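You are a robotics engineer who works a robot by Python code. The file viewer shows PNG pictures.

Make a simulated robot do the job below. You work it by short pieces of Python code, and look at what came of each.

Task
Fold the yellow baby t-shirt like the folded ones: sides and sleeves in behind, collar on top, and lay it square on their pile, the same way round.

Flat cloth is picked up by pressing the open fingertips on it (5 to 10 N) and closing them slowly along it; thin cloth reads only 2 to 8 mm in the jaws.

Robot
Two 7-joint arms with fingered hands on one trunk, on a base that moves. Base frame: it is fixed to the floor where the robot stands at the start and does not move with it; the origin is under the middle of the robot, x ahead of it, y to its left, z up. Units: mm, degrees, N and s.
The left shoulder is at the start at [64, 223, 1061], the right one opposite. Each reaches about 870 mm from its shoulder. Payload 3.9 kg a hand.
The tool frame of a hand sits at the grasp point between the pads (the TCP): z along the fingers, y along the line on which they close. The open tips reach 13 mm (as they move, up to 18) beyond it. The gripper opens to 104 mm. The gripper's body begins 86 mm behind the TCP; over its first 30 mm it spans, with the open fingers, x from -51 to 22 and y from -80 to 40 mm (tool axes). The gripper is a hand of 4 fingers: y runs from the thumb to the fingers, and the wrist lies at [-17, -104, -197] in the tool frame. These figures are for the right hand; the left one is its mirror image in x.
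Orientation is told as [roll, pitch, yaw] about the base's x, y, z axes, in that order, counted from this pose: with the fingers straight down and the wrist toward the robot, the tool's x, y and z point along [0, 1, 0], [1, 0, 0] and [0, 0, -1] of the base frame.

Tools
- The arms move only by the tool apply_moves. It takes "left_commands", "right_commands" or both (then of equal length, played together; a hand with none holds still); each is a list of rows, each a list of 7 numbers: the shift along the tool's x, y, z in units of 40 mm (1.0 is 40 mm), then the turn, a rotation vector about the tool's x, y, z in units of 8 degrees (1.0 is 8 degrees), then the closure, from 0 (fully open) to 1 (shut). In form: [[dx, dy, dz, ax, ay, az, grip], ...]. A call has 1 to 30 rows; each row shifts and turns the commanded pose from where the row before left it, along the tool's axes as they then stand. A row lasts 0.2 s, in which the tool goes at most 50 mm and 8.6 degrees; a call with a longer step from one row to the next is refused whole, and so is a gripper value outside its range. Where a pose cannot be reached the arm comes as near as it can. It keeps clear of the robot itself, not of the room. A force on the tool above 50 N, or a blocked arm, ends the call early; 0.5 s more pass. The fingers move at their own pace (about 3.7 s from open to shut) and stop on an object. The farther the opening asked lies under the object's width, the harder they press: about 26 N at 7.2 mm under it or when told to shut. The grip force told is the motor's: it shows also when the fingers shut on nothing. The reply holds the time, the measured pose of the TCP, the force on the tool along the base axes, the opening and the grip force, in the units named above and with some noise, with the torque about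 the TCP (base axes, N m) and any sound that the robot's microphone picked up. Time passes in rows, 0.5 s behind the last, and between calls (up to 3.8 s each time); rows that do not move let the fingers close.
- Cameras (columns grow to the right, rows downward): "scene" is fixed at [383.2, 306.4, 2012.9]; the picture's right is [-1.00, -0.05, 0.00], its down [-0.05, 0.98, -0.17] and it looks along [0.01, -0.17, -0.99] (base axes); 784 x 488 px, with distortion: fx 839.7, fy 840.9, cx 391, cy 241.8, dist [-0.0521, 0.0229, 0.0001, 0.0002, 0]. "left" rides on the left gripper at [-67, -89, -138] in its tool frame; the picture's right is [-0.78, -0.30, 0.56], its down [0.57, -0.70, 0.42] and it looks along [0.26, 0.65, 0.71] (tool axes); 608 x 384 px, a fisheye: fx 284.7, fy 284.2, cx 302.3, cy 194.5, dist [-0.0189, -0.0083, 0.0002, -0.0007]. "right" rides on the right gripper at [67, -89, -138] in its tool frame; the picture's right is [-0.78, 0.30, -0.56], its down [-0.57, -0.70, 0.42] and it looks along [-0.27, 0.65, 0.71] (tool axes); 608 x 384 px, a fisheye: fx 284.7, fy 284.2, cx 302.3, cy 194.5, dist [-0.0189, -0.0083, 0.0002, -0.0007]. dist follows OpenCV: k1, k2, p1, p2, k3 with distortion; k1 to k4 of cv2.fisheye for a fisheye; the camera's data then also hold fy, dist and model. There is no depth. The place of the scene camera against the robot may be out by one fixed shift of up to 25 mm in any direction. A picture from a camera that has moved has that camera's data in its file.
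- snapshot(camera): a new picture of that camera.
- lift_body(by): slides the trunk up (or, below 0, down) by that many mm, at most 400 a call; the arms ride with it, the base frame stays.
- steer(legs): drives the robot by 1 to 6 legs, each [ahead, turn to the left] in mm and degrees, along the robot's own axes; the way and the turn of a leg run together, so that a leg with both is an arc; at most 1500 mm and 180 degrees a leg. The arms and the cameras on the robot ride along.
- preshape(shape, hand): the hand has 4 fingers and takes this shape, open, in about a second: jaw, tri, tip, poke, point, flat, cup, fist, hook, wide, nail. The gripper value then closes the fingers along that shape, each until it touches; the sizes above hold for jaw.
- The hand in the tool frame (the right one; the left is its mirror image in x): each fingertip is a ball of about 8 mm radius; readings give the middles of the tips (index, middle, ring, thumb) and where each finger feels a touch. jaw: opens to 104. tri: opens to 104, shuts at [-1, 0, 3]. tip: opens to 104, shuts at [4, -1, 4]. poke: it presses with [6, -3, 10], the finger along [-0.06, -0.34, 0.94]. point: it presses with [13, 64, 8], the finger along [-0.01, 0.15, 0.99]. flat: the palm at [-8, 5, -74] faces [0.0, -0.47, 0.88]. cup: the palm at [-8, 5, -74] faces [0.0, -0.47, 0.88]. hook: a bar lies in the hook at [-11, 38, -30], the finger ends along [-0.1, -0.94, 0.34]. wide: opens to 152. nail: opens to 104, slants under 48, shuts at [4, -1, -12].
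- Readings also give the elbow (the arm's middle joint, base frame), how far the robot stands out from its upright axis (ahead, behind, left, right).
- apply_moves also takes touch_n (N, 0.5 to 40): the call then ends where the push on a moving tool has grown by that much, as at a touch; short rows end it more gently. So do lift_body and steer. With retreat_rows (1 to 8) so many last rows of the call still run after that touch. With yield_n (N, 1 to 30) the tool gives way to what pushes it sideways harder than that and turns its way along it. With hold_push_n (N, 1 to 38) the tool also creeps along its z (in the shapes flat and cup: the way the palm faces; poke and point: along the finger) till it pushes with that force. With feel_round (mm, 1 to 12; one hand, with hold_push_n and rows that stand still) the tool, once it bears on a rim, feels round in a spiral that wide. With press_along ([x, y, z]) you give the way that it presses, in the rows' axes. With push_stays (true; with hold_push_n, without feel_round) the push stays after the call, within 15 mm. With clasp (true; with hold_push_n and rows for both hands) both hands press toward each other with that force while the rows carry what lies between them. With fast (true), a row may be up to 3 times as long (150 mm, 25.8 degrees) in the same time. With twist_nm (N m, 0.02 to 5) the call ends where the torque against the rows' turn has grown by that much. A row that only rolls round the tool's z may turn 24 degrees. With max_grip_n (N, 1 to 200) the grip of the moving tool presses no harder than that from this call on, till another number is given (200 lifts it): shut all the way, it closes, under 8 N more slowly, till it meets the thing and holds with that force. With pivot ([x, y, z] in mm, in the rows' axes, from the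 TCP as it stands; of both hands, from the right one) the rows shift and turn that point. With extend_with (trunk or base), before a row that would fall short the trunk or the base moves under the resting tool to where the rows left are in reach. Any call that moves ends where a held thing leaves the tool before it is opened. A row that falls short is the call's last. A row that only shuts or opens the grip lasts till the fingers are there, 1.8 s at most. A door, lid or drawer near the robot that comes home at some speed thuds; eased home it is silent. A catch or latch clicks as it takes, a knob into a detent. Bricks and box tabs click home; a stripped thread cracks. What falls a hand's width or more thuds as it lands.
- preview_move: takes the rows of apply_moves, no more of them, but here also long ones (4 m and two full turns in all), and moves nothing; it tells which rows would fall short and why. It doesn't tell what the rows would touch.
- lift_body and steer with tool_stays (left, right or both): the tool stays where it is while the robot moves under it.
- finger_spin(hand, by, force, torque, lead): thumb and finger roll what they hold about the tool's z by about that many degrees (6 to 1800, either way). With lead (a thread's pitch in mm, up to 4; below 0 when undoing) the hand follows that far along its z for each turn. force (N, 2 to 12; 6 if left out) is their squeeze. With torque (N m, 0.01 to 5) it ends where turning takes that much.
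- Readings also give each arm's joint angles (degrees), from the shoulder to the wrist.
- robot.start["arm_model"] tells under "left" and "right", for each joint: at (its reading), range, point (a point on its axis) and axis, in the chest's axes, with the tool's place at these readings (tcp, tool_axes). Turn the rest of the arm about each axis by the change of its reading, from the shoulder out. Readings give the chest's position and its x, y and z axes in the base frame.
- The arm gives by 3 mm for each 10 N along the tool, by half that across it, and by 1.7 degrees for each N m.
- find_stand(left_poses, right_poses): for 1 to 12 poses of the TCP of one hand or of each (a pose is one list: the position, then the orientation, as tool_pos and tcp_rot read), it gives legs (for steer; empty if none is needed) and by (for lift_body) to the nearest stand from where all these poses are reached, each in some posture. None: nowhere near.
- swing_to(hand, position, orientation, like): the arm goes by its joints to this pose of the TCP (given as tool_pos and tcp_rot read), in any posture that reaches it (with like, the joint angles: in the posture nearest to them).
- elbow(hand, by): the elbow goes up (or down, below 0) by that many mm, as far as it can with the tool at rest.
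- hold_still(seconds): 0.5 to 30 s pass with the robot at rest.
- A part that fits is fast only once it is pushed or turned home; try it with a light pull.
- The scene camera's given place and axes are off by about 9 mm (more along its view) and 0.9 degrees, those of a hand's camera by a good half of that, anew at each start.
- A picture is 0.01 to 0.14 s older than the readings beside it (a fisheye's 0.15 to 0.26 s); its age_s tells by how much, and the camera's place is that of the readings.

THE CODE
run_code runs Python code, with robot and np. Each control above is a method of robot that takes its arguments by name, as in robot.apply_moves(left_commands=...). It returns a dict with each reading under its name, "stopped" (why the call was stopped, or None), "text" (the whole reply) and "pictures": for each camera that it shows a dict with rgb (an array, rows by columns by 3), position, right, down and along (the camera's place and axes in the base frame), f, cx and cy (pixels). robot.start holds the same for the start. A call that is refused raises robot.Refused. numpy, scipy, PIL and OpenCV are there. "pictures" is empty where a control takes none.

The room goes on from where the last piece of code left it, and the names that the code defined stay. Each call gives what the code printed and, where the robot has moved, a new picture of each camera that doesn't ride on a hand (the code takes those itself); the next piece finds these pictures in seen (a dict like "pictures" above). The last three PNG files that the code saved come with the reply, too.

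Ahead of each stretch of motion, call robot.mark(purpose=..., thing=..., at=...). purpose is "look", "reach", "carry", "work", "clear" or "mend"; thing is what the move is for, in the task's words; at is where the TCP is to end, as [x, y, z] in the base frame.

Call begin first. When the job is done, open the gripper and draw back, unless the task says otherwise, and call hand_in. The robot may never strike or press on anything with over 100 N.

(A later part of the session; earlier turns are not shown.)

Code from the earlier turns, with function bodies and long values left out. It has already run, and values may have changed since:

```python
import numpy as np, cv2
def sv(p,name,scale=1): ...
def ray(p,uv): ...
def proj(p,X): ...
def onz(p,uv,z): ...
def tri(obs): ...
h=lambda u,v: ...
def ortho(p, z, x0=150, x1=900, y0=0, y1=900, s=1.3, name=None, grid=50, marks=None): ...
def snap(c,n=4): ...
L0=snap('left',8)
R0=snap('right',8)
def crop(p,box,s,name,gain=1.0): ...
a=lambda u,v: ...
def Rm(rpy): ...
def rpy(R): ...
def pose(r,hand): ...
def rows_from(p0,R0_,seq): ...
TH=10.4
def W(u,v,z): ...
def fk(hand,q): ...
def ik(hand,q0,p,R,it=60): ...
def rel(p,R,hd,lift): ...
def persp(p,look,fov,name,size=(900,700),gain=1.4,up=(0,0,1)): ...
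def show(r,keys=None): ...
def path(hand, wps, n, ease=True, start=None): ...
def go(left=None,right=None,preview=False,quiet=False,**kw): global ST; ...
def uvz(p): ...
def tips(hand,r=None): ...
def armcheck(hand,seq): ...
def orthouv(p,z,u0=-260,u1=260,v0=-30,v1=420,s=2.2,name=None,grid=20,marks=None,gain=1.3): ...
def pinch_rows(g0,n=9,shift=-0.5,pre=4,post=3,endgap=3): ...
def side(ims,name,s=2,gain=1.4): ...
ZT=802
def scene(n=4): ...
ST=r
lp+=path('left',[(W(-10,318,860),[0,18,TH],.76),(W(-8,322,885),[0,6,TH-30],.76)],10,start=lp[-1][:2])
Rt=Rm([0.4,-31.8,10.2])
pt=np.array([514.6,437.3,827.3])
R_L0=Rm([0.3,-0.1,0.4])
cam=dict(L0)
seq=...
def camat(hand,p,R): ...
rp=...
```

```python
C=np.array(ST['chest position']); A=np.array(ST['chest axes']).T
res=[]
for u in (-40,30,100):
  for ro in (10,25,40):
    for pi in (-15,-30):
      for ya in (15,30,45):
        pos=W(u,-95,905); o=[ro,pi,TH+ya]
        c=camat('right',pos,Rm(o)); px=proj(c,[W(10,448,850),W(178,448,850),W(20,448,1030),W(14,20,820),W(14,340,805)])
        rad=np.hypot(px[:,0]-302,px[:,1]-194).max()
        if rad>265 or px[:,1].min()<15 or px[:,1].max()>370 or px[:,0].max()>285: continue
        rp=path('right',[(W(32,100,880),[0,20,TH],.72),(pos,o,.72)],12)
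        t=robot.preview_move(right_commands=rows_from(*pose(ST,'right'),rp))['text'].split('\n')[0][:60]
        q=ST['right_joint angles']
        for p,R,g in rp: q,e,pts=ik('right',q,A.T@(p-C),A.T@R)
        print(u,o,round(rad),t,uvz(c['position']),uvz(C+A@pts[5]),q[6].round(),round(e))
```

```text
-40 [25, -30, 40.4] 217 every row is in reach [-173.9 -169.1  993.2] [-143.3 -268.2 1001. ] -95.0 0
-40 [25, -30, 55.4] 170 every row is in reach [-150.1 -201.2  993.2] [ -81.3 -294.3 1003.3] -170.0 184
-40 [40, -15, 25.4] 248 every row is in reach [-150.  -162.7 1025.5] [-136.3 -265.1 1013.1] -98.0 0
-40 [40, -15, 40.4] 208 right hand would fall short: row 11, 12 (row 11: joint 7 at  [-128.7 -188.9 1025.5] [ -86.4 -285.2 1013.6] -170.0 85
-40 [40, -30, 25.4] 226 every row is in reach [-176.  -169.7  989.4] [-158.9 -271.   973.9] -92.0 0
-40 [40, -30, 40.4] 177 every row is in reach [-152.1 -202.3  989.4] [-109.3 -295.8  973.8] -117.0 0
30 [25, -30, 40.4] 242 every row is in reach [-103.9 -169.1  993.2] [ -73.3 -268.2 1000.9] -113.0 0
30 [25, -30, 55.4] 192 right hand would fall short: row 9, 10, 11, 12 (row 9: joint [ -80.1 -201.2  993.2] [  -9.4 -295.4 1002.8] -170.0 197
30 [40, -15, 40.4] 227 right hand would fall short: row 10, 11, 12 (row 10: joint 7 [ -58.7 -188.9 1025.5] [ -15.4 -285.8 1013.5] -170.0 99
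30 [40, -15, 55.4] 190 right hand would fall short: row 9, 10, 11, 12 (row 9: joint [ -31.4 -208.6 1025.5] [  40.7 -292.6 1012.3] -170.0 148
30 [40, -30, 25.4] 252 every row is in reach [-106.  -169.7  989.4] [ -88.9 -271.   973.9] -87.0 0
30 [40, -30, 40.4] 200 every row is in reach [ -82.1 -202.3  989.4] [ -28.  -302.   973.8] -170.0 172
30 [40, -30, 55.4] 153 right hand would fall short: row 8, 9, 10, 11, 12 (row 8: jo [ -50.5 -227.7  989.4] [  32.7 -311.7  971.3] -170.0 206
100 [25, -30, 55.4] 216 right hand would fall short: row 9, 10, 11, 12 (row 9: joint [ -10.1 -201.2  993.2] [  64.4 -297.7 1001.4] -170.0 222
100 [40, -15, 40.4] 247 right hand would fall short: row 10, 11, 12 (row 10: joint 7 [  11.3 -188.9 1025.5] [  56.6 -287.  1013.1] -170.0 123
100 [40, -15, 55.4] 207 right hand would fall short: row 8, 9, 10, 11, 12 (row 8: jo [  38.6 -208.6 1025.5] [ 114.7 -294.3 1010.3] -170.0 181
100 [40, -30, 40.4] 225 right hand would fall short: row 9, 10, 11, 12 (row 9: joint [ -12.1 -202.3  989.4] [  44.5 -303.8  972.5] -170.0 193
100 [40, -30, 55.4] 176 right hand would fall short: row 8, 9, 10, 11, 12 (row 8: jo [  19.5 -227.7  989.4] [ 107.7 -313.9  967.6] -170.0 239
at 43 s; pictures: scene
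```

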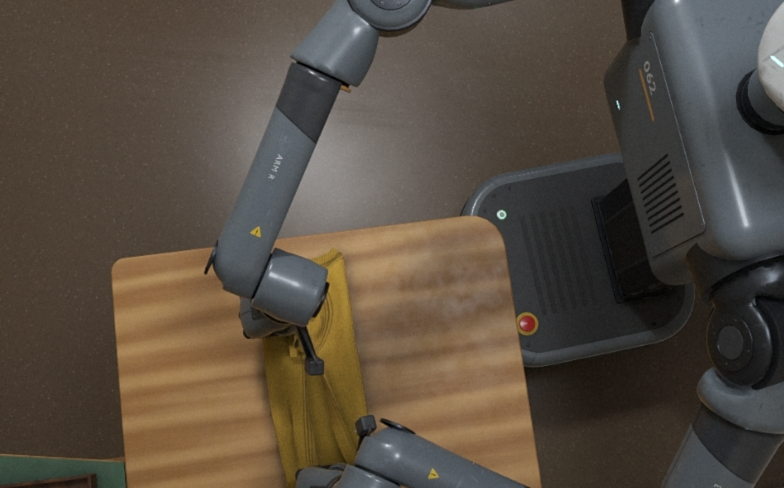

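```python
robot.mark(purpose='clear',thing='near flap of the yellow baby t-shirt',at=[float(x) for x in W(25,10,910)])
lp=[];rp=[]
for g in (0.94,0.88,0.82,0.76,0.76):
    lp.append((W(-22+(1-g)*25,318,822+(1-g)*30),Rm([0,22,TH]),g)); rp.append((W(20+(1-g)*25,103,835+(1-g)*25),Rm([0,24,TH]),g))
GR={'left':.76,'right':.76}
lp+=path('left',[(W(-10,318,860),[0,18,TH],.76),(W(-6,324,878),[0,8,TH-22],.76)],8,start=lp[-1][:2])
rp+=path('right',[(W(32,100,880),[0,20,TH],.76),(W(25,0,912),[8,0,TH+8],.76)],8,start=rp[-1][:2])
r=go(lp,rp,quiet=True); print(r['stopped'],uvz(r['left_tool_pos']),uvz(r['right_tool_pos']),r['left_finger_gap'],r['right_finger_gap'],uvz(r['left_elbow']))
La=snap('left',5); Ra=snap('right',5); S1=scene()
sv(La,'a.png',2); sv(Ra,'b.png',2); orthouv(S1,ZT,name='c.png',u0=-140,u1=160,v1=360,s=2.8)
```

```text
None [ -6.  323.2 877.9] [ 25.6  -0.6 912.3] 23.0 24.8 [-405.6  454.8 1021.9]
at 46 s; pictures: scene, a.png, b.png, c.png
```

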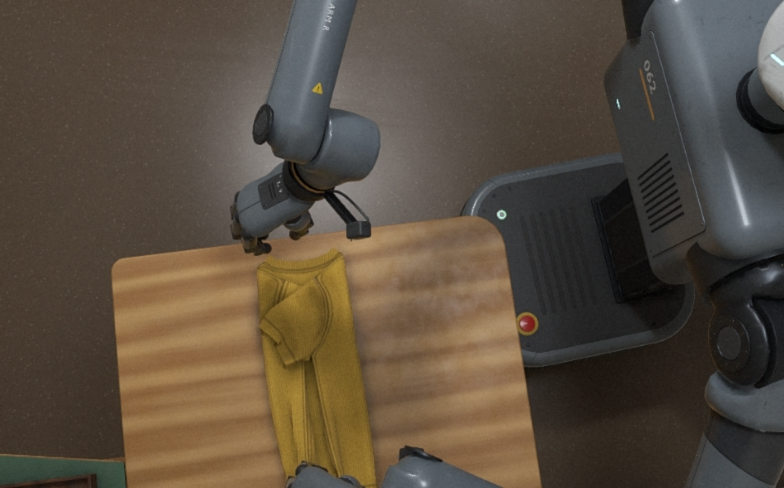

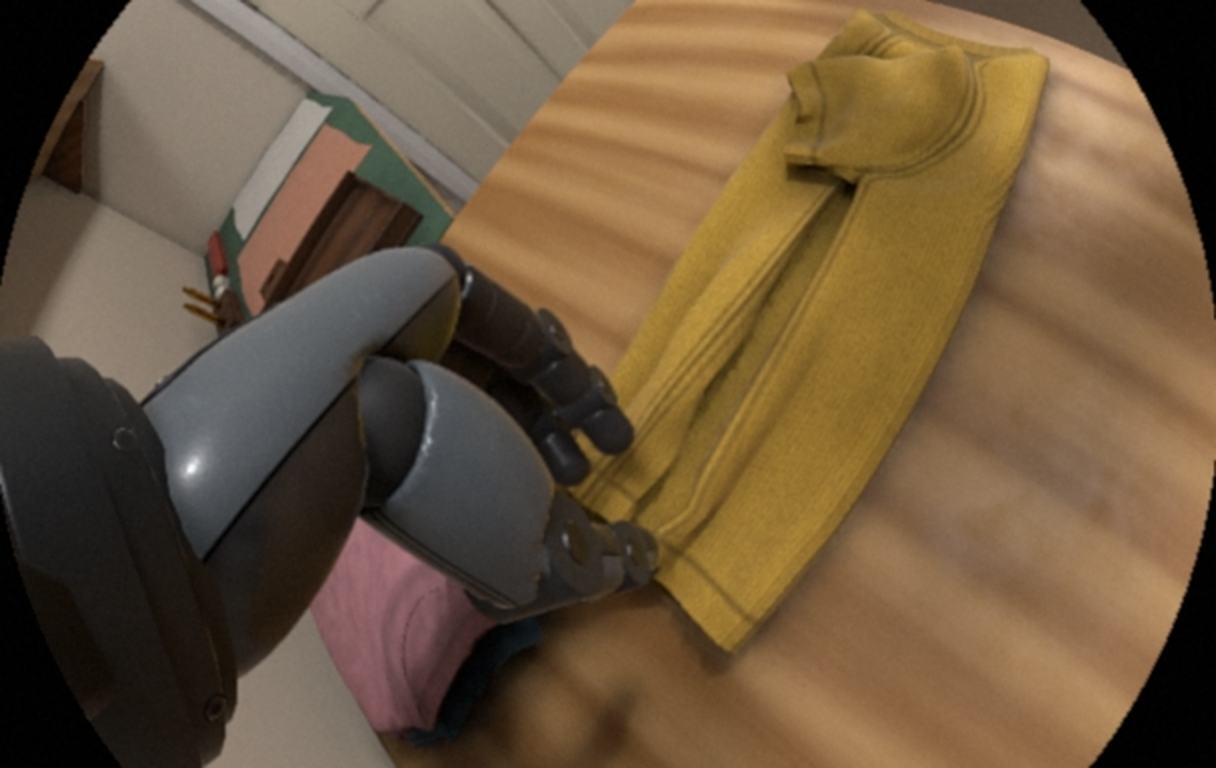

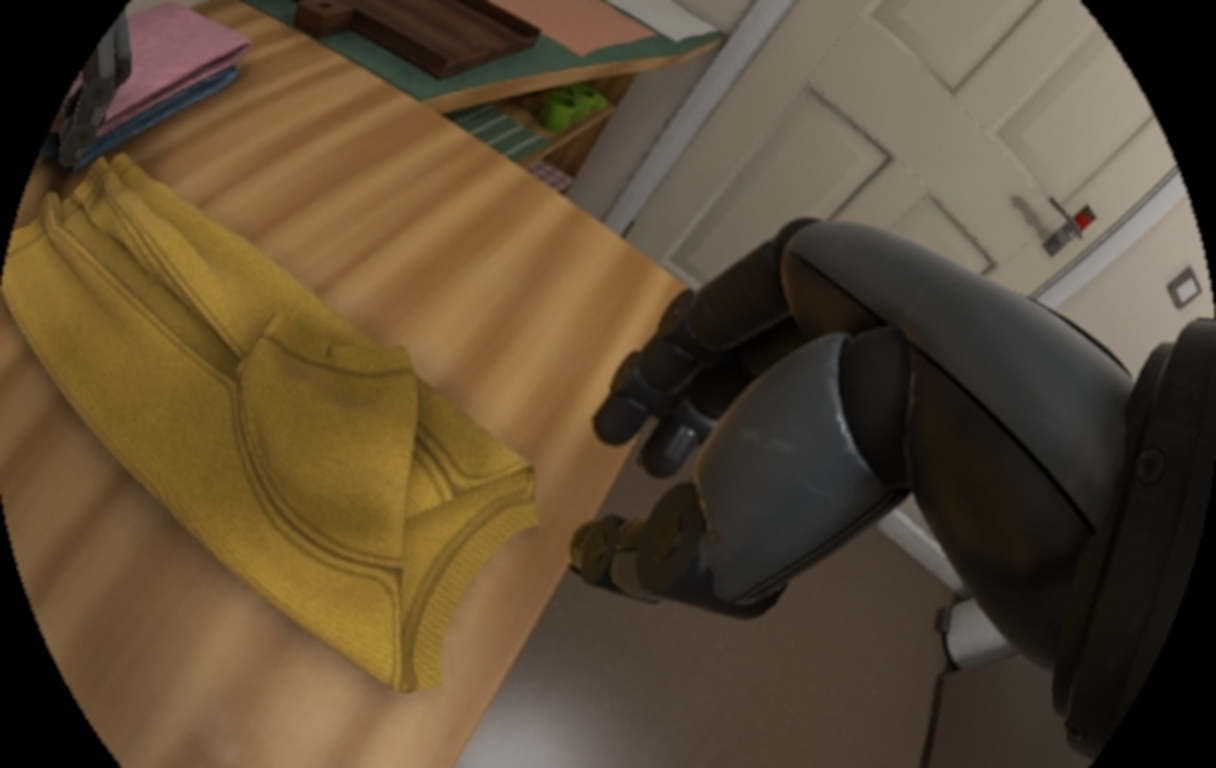

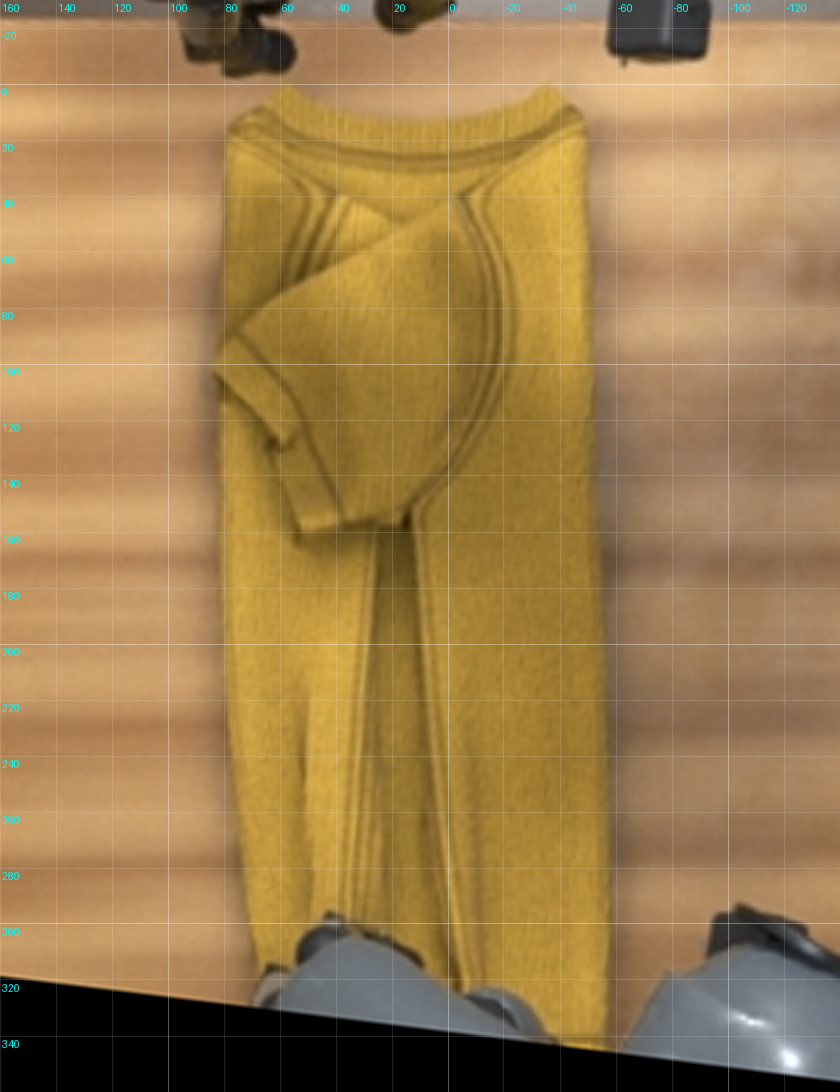

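```python
print('lump', [ (uvz(tri(o)[0]),tri(o)[1]) for o in ([(La,h(789,72)),(Ra,h(405,347))],[(La,h(786,160)),(Ra,h(278,314))],[(La,h(860,178)),(Ra,h(236,381))])])
robot.mark(purpose='reach',thing='hem of the yellow baby t-shirt',at=[float(x) for x in W(5,333,818)])
lp=path('left',[(W(2,328,872),[0,2,TH-70],.70),(W(4,331,850),[0,0,TH-90],.68)],13)
rp=path('right',[(W(20,-125,915),[25,-30,40.4],.76)],13)
go(lp,rp,preview=True)
r=go(lp,rp,quiet=True); print(r['stopped'],uvz(r['left_tool_pos']),uvz(r['right_tool_pos']),r['left_finger_gap'],uvz(r['left_elbow']),r['left_tcp_rot'])
print([l for l in r['text'].split('\n') if 'lean' in l or 'allow' in l])
La=snap('left',5); Ra=snap('right',5)
mk=list(uvz(tips('left'))); print(np.array(mk))
sv(La,'a.png',2); sv(Ra,'b.png',2); orthouv(La,ZT+4,name='c.png',u0=-100,u1=140,v0=160,v1=420,s=4,marks=mk)
```

```text
lump [(array([ 78.8, 103.9, 826.5]), [0.9, 0.9]), (array([ 46.5, 162.3, 828.1]), [0.9, 0.9]), (array([ 10.7, 154. , 821.4]), [0.8, 0.8])]
every row is in reach
left_commands max step 6.318298683893775 6.582977472490743
right_commands max step 11.959169867267075 4.174171315189523
None [  3.7 330.7 849.5] [  19.8 -124.8  915.2] 31.7 [-332.5  427.  1029. ] [0.1, -0.5, -79.7]
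["left joints allow a turn about the tool's z of: [110.0, -170.0]", "right joints allow a turn about the tool's z of: [360.0, -110.0]"]
[[ -5.1 305.7 845.3]
 [ 14.4 306.7 845.9]
 [ 36.2 306.1 850. ]
 [  4.8 356.  846.7]]
at 49 s; pictures: scene, a.png, b.png, c.png
```

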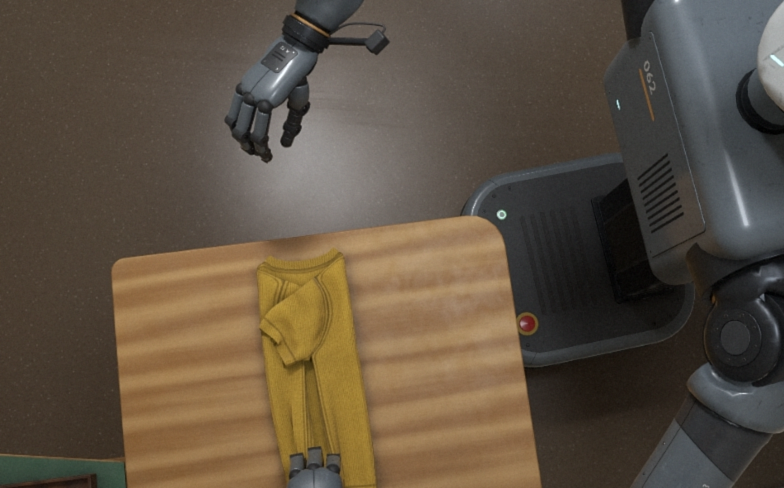

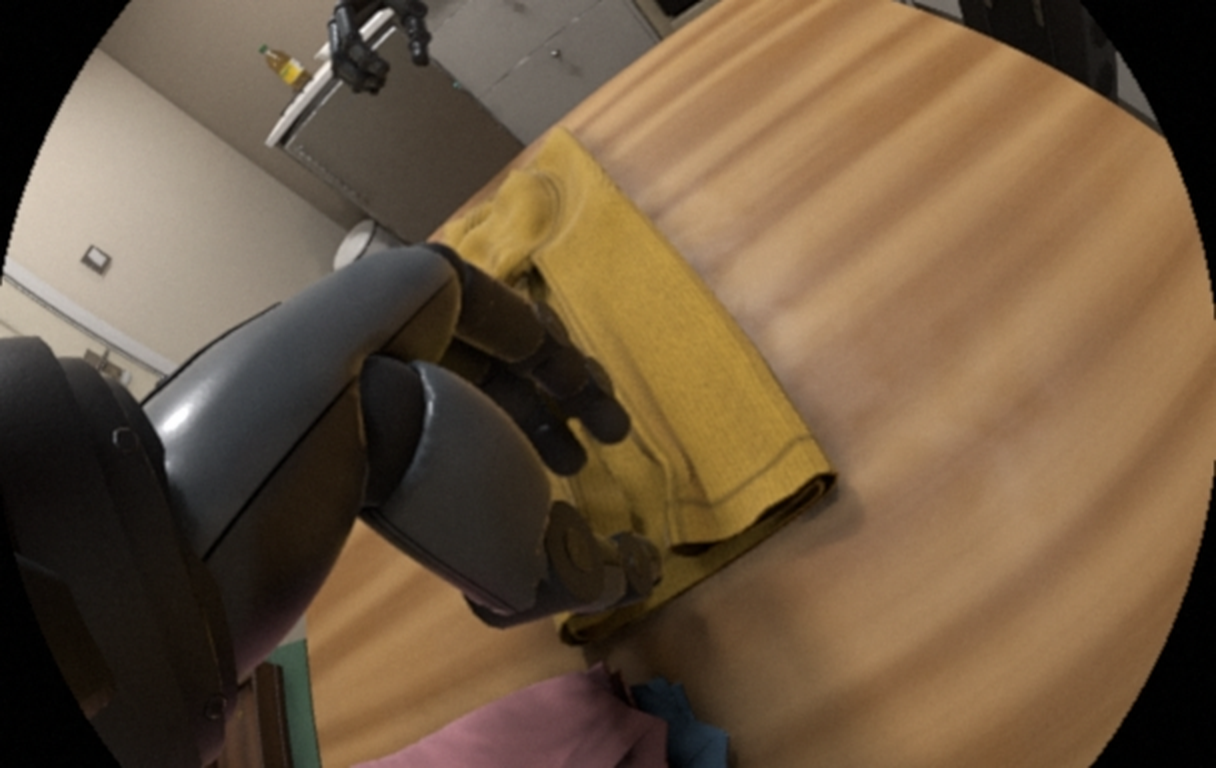

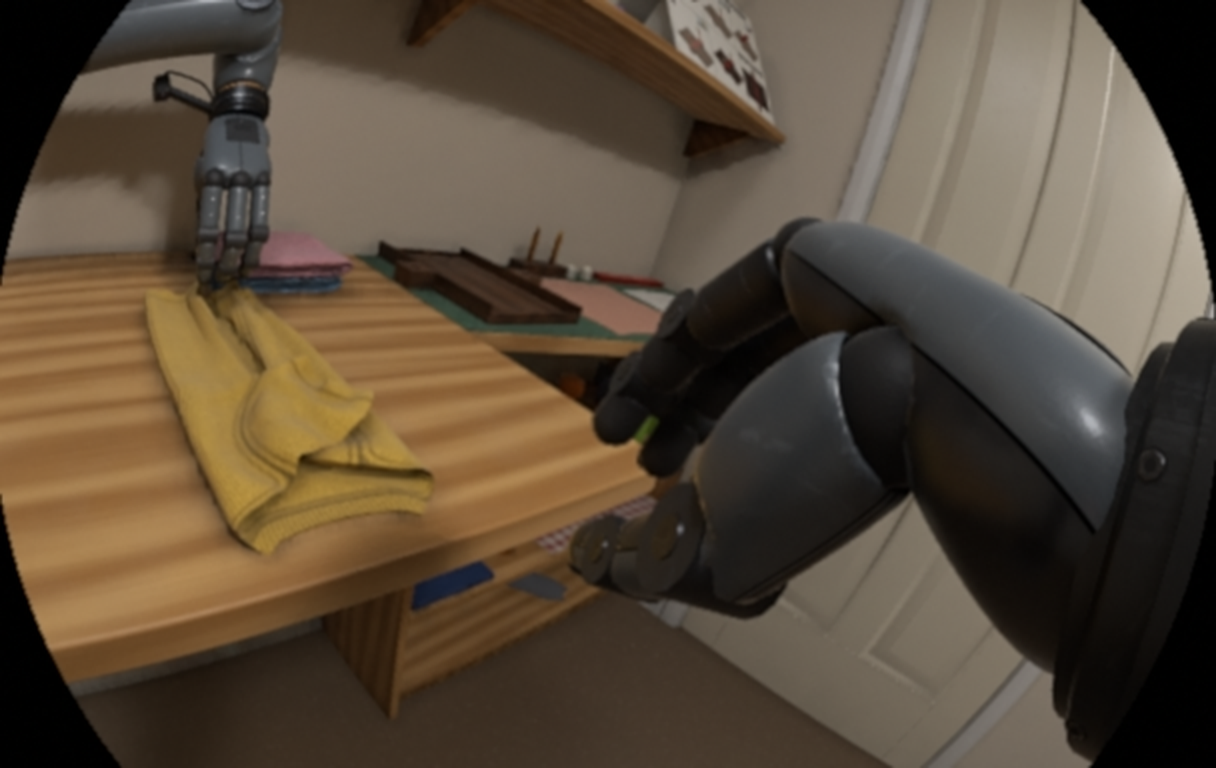

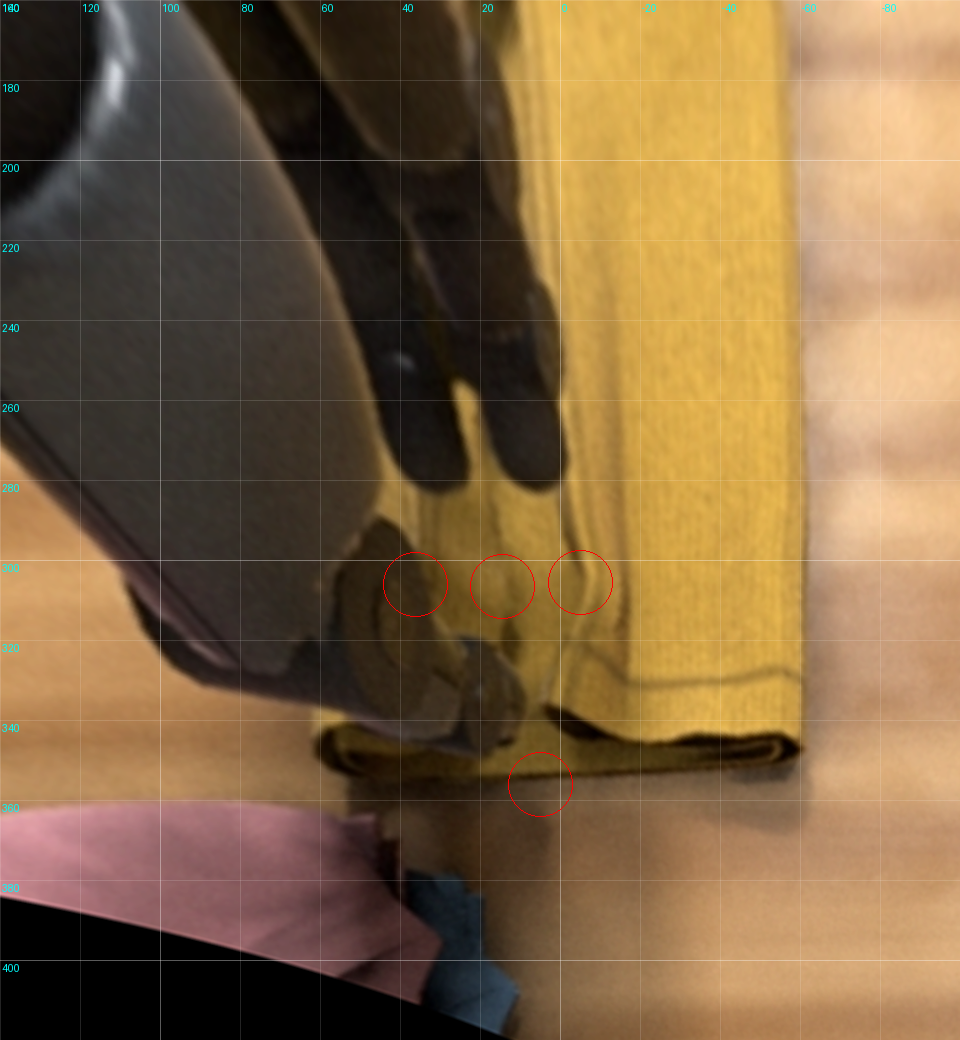

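```python
lp=path('left',[(W(3,326,830),[0,-5,TH-90],.68),(W(3,325,811),[0,-5,TH-90],.68)],8,ease=False)
r=go(lp,None,touch_n=2.5,quiet=True); print(r['stopped'],uvz(r['left_tool_pos']),r['left_ft_force'],r.get('left_touch'),r['left_tcp_rot']); print(uvz(tips('left')))
La=snap('left',2)
robot.mark(purpose='work',thing='pinch the hem of the yellow baby t-shirt',at=[float(x) for x in W(3,325,815)])
r=robot.apply_moves(left_commands=pinch_rows(.68,n=9,shift=0),hold_push_n=8); ST=r; GR['left']=1.0
print('\n'.join(l for l in r['text'].split('\n') if l.startswith(('left','the','stop'))))
Lb=snap('left',3); Rb=snap('right',3); S1=scene()
side([La['rgb'][150:384,220:460],Lb['rgb'][150:384,220:460]],'a.png',3.2,1.4)
crop(Rb,(40,90,240,290),5,'b.png',1.3)
mk=list(uvz(tips('left'))); print(np.array(mk)); orthouv(S1,ZT,name='c.png',u0=-140,u1=160,v1=360,s=2.8,marks=mk)
```

```text
stopped in row 8 (left hand): the force on the tool changed by as much as was asked; the commanded pose now lies on the row's line, as far along as the tool got [  3.2 325.8 817.4] [0.5, 0.1, 1.2] None [-0.2, -4.7, -79.2]
[[ -5.4 300.4 815.1]
 [ 14.1 301.7 815.5]
 [ 35.9 301.6 819.5]
 [  2.5 350.6 812.8]]
left_tool_pos: [467.7, 434.8, 814.4]
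left_tcp_rot: [0.0, -5.0, -79.2]
left_ft_force: [1.2, -0.7, 9.1]
left_mean force: [0.21, -0.61, 7.09]
left_wrist_torque: [-0.11, 0.04, -0.01]
left_finger_gap: 5.8
left_grasp_force: 25.9
left_shape: jaw
left_fingertips: [[-7.9, 11.8, 3.7], [11.0, 5.5, 2.3], [30.0, 6.8, 1.3], [0.0, 2.8, -1.1]]
left_joint angles: [31.6, 49.2, -18.6, 76.8, 96.1, -90.8, -79.8]
left_elbow: [122.0, 464.9, 1014.0]
left joints allow a turn about the tool's z of: [110.0, -180.0]
[[ -4.7 311.4 811.7]
 [ 14.2 317.9 812.6]
 [ 33.2 316.9 813.7]
 [  3.2 320.9 815.7]]
at 56 s; pictures: scene, a.png, b.png, c.png
```

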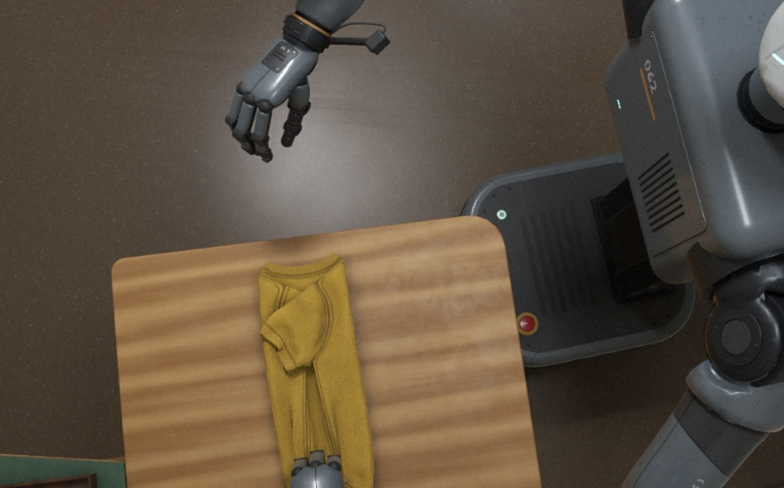

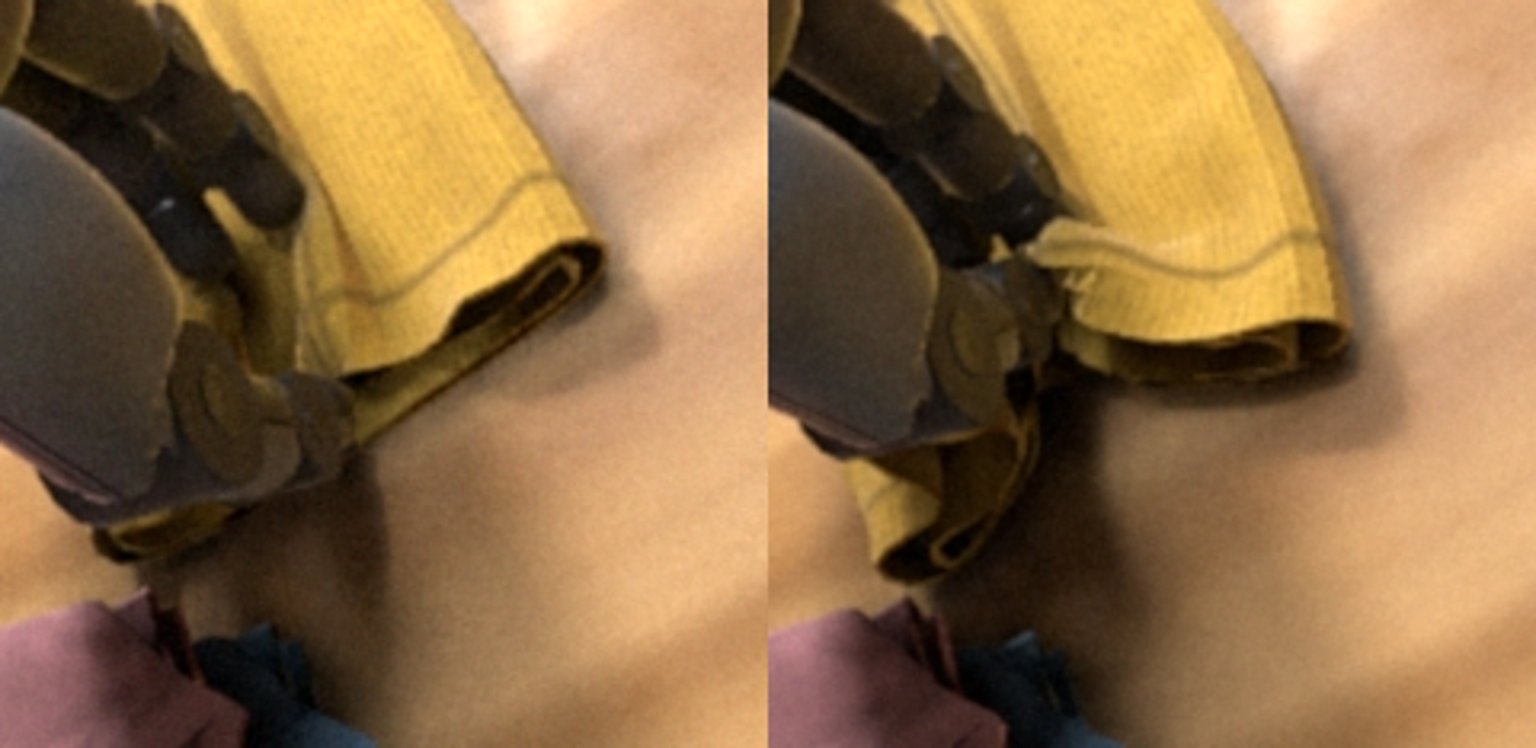

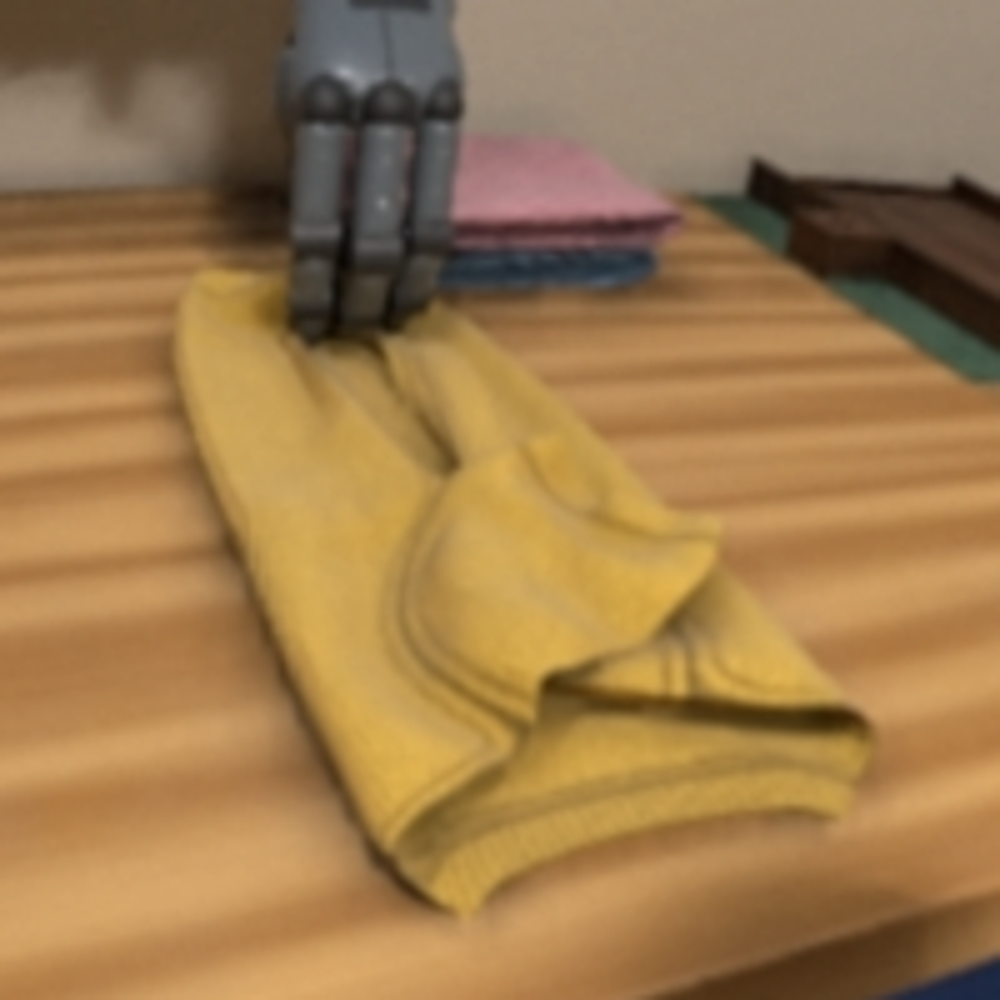

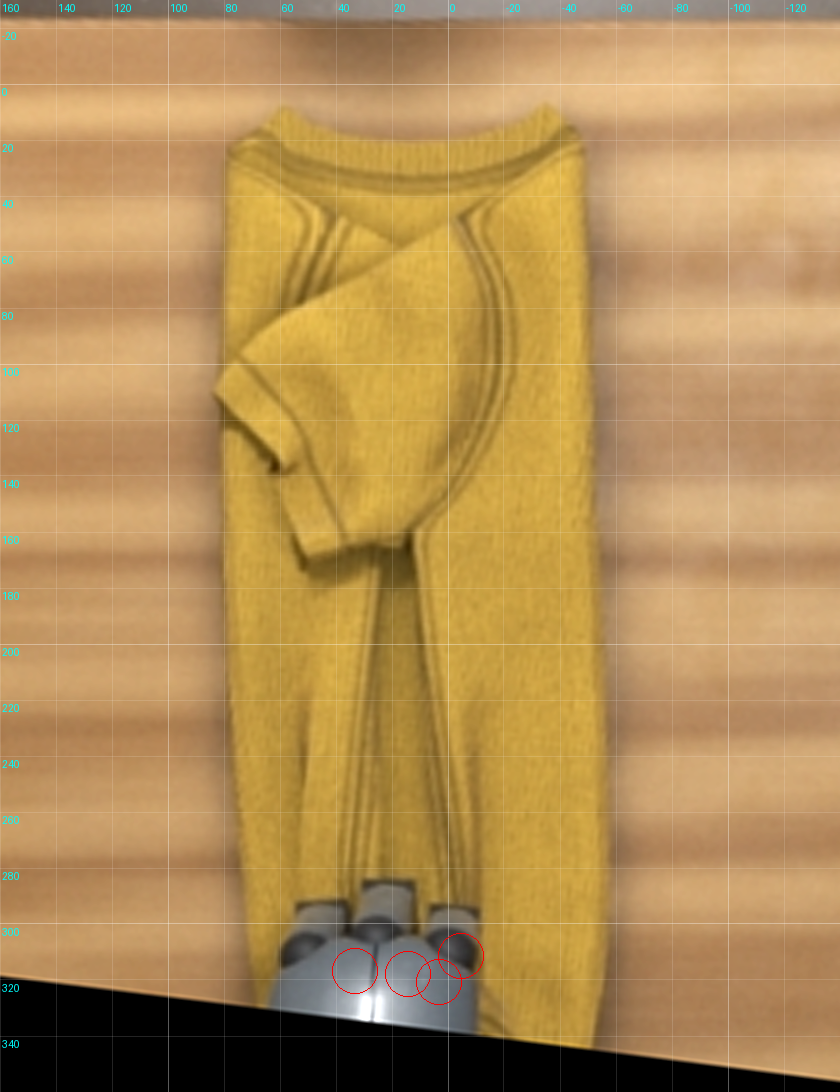

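```python
robot.mark(purpose='work',thing='fold the yellow baby t-shirt in half, hem up to the shoulders',at=[float(x) for x in W(14,64,843)])
lp=path('left',[(W(4,314,850),[0,0,TH-90],1),(W(7,272,902),[0,8,TH-90],1),(W(11,185,930),[0,18,TH-90],1)],12)
r=go(lp,None,quiet=True); print(r['stopped'],uvz(r['left_tool_pos']),r['left_finger_gap'],uvz(r['left_elbow']))
La=snap('left',3); Ra=snap('right',3); S1=scene()
sv(La,'a.png',2); crop(Ra,(20,40,260,290),4,'b.png',1.3); orthouv(S1,ZT,name='c.png',u0=-140,u1=160,v1=360,s=2.4)
```

```text
None [ 10.4 186.  924.7] 4.7 [-270.5  387.3 1046.9]
at 59 s; pictures: scene, a.png, b.png, c.png
```

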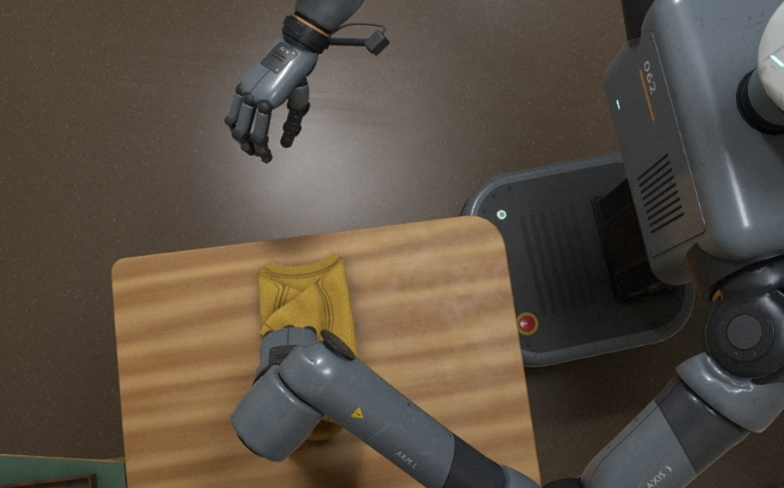

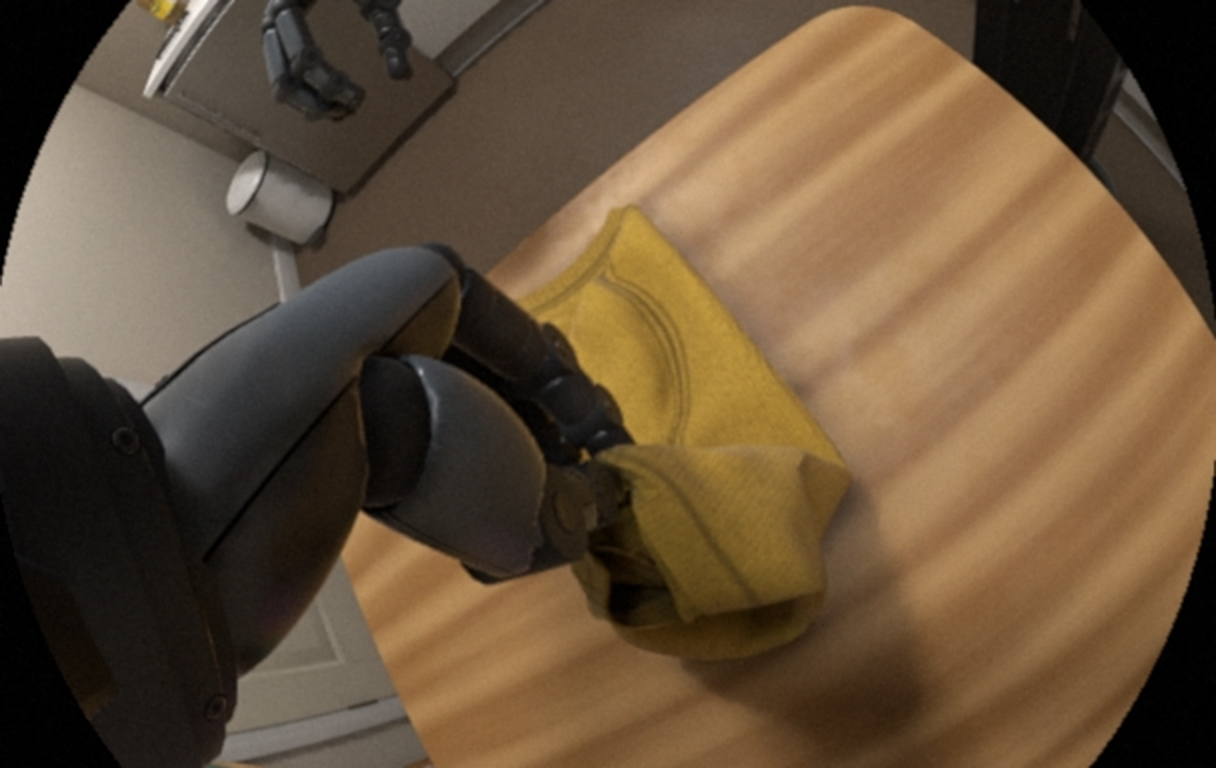

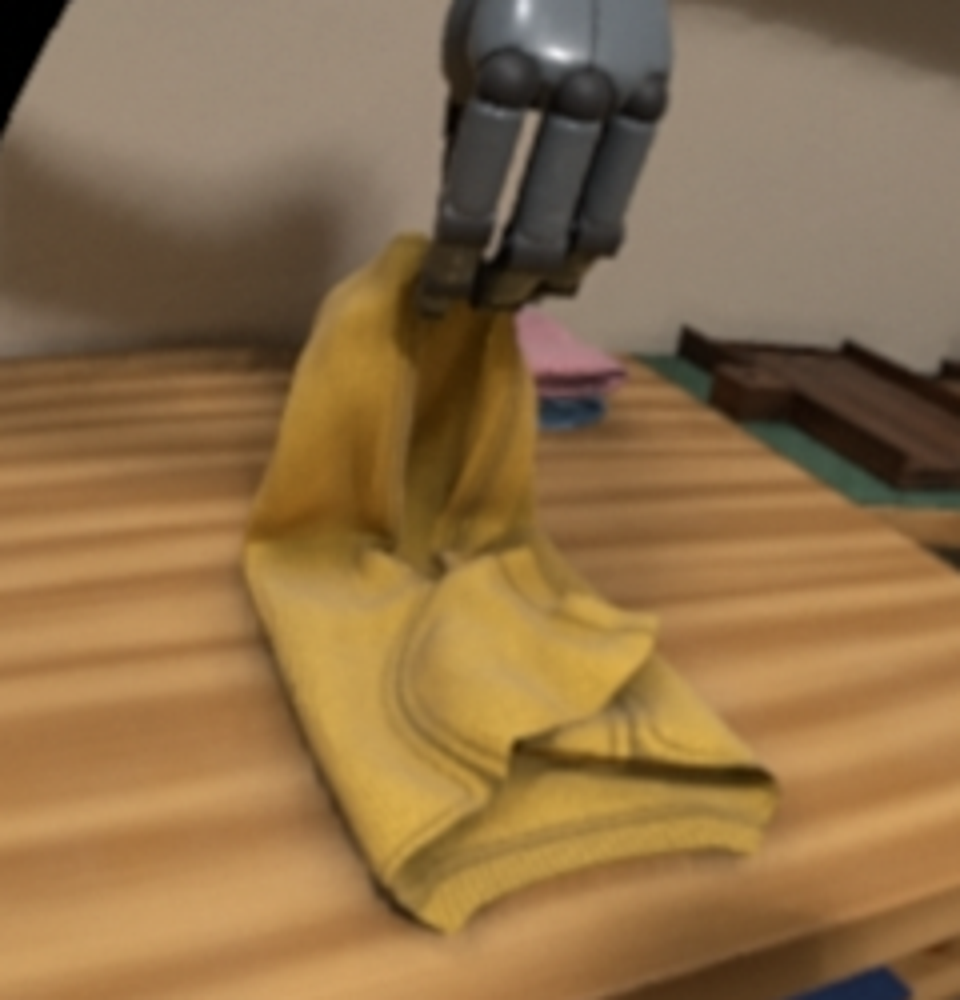

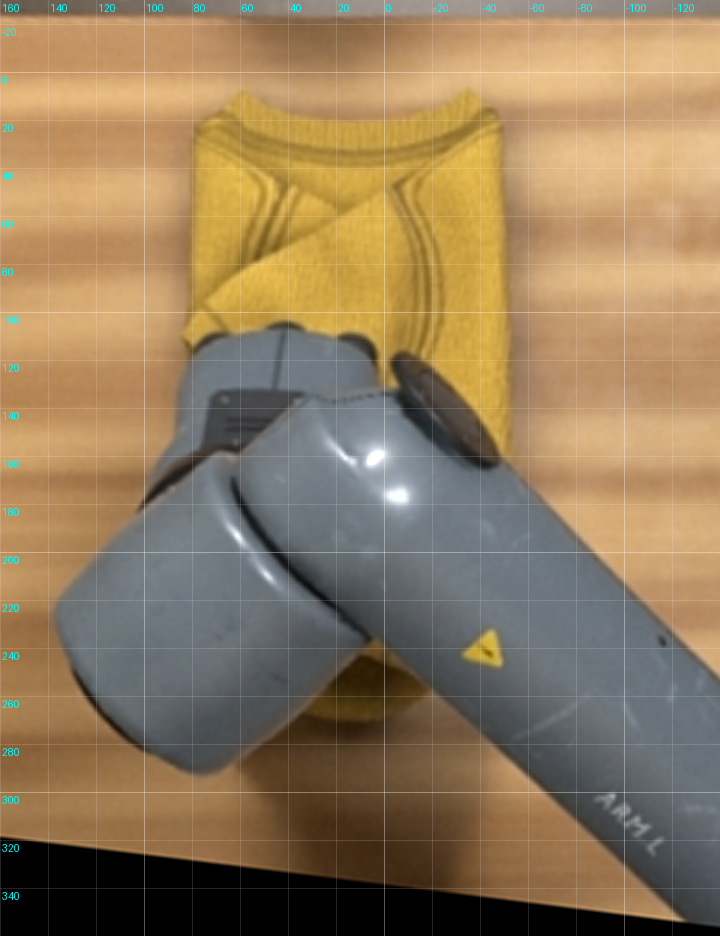

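```python
La=snap('left',8)
crop(La,(250,180,450,350),6,'a.png',1.8)
print(uvz(La['position']))
for uv in [h(690,620),h(825,595),h(720,658),h(850,482),h(610,620),h(805,455)]:
    print(uv,[uvz(onz(La,uv,z))[0].round().tolist() for z in (810,850,880,910)])
S2=dict(S1)
print([uvz(onz(S1,proj(S1,W(12,271,ZT))[0],z))[0].round().tolist() for z in (810,850,880,910)])
```

```text
[ -56.8  228.  1082.4]
(344.75, 309.75) [[46.0, 233.0, 810.0], [31.0, 233.0, 850.0], [20.0, 232.0, 880.0], [9.0, 231.0, 910.0]]
(412.25, 297.25) [[-18.0, 256.0, 810.0], [-24.0, 252.0, 850.0], [-28.0, 249.0, 880.0], [-32.0, 246.0, 910.0]]
(359.75, 328.75) [[43.0, 258.0, 810.0], [28.0, 254.0, 850.0], [17.0, 250.0, 880.0], [6.0, 247.0, 910.0]]
(424.75, 240.75) [[-56.0, 217.0, 810.0], [-56.0, 219.0, 850.0], [-56.0, 220.0, 880.0], [-56.0, 221.0, 910.0]]
(304.75, 309.75) [[86.0, 213.0, 810.0], [65.0, 216.0, 850.0], [49.0, 217.0, 880.0], [33.0, 219.0, 910.0]]
(402.25, 227.25) [[-45.0, 194.0, 810.0], [-46.0, 199.0, 850.0], [-48.0, 203.0, 880.0], [-49.0, 207.0, 910.0]]
[[11.0, 271.0, 810.0], [8.0, 268.0, 850.0], [5.0, 267.0, 880.0], [2.0, 265.0, 910.0]]
at 59 s; pictures: a.png
```

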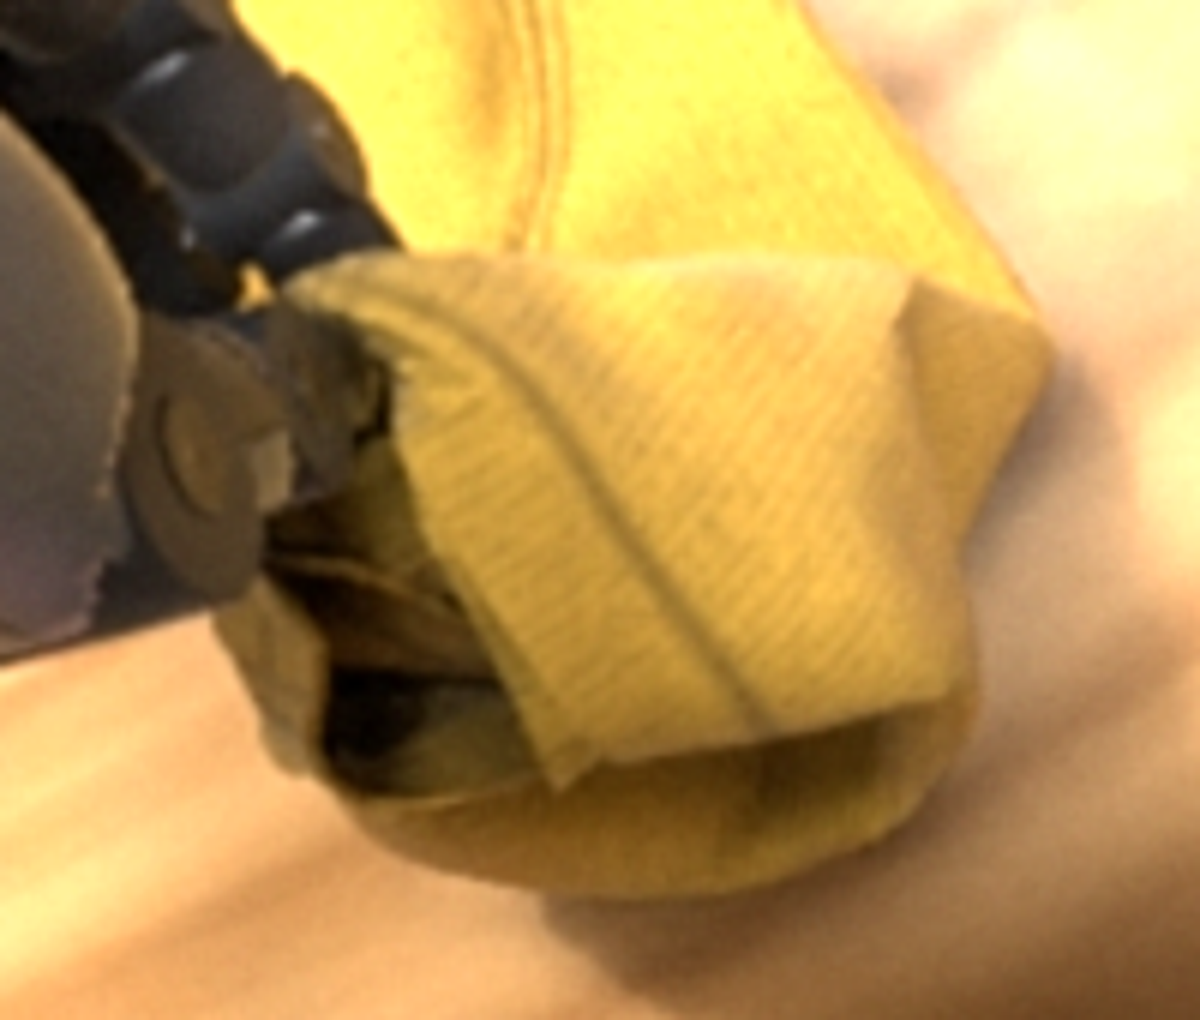

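```python
lp=path('left',[(W(13,115,903),[0,30,TH-90],1),(W(14,62,856),[0,40,TH-90],1)],9)
go(lp,None,preview=True)
r=go(lp,None,quiet=True); print(r['stopped'],uvz(r['left_tool_pos']),r['left_finger_gap'],uvz(r['left_elbow']),r['left_tcp_rot'])
La=snap('left',5); Ra=snap('right',5); S1=scene()
sv(La,'a.png',2); sv(Ra,'b.png',2); orthouv(S1,ZT,name='c.png',u0=-140,u1=160,v1=360,s=2.4)
```

```text
every row is in reach
left_commands max step 19.12240919092984 3.1292407912644475
None [ 14.3  62.1 855.2] 4.3 [-208.5  271.3 1045. ] [-0.5, 40.1, -79.5]
at 62 s; pictures: scene, a.png, b.png, c.png
```

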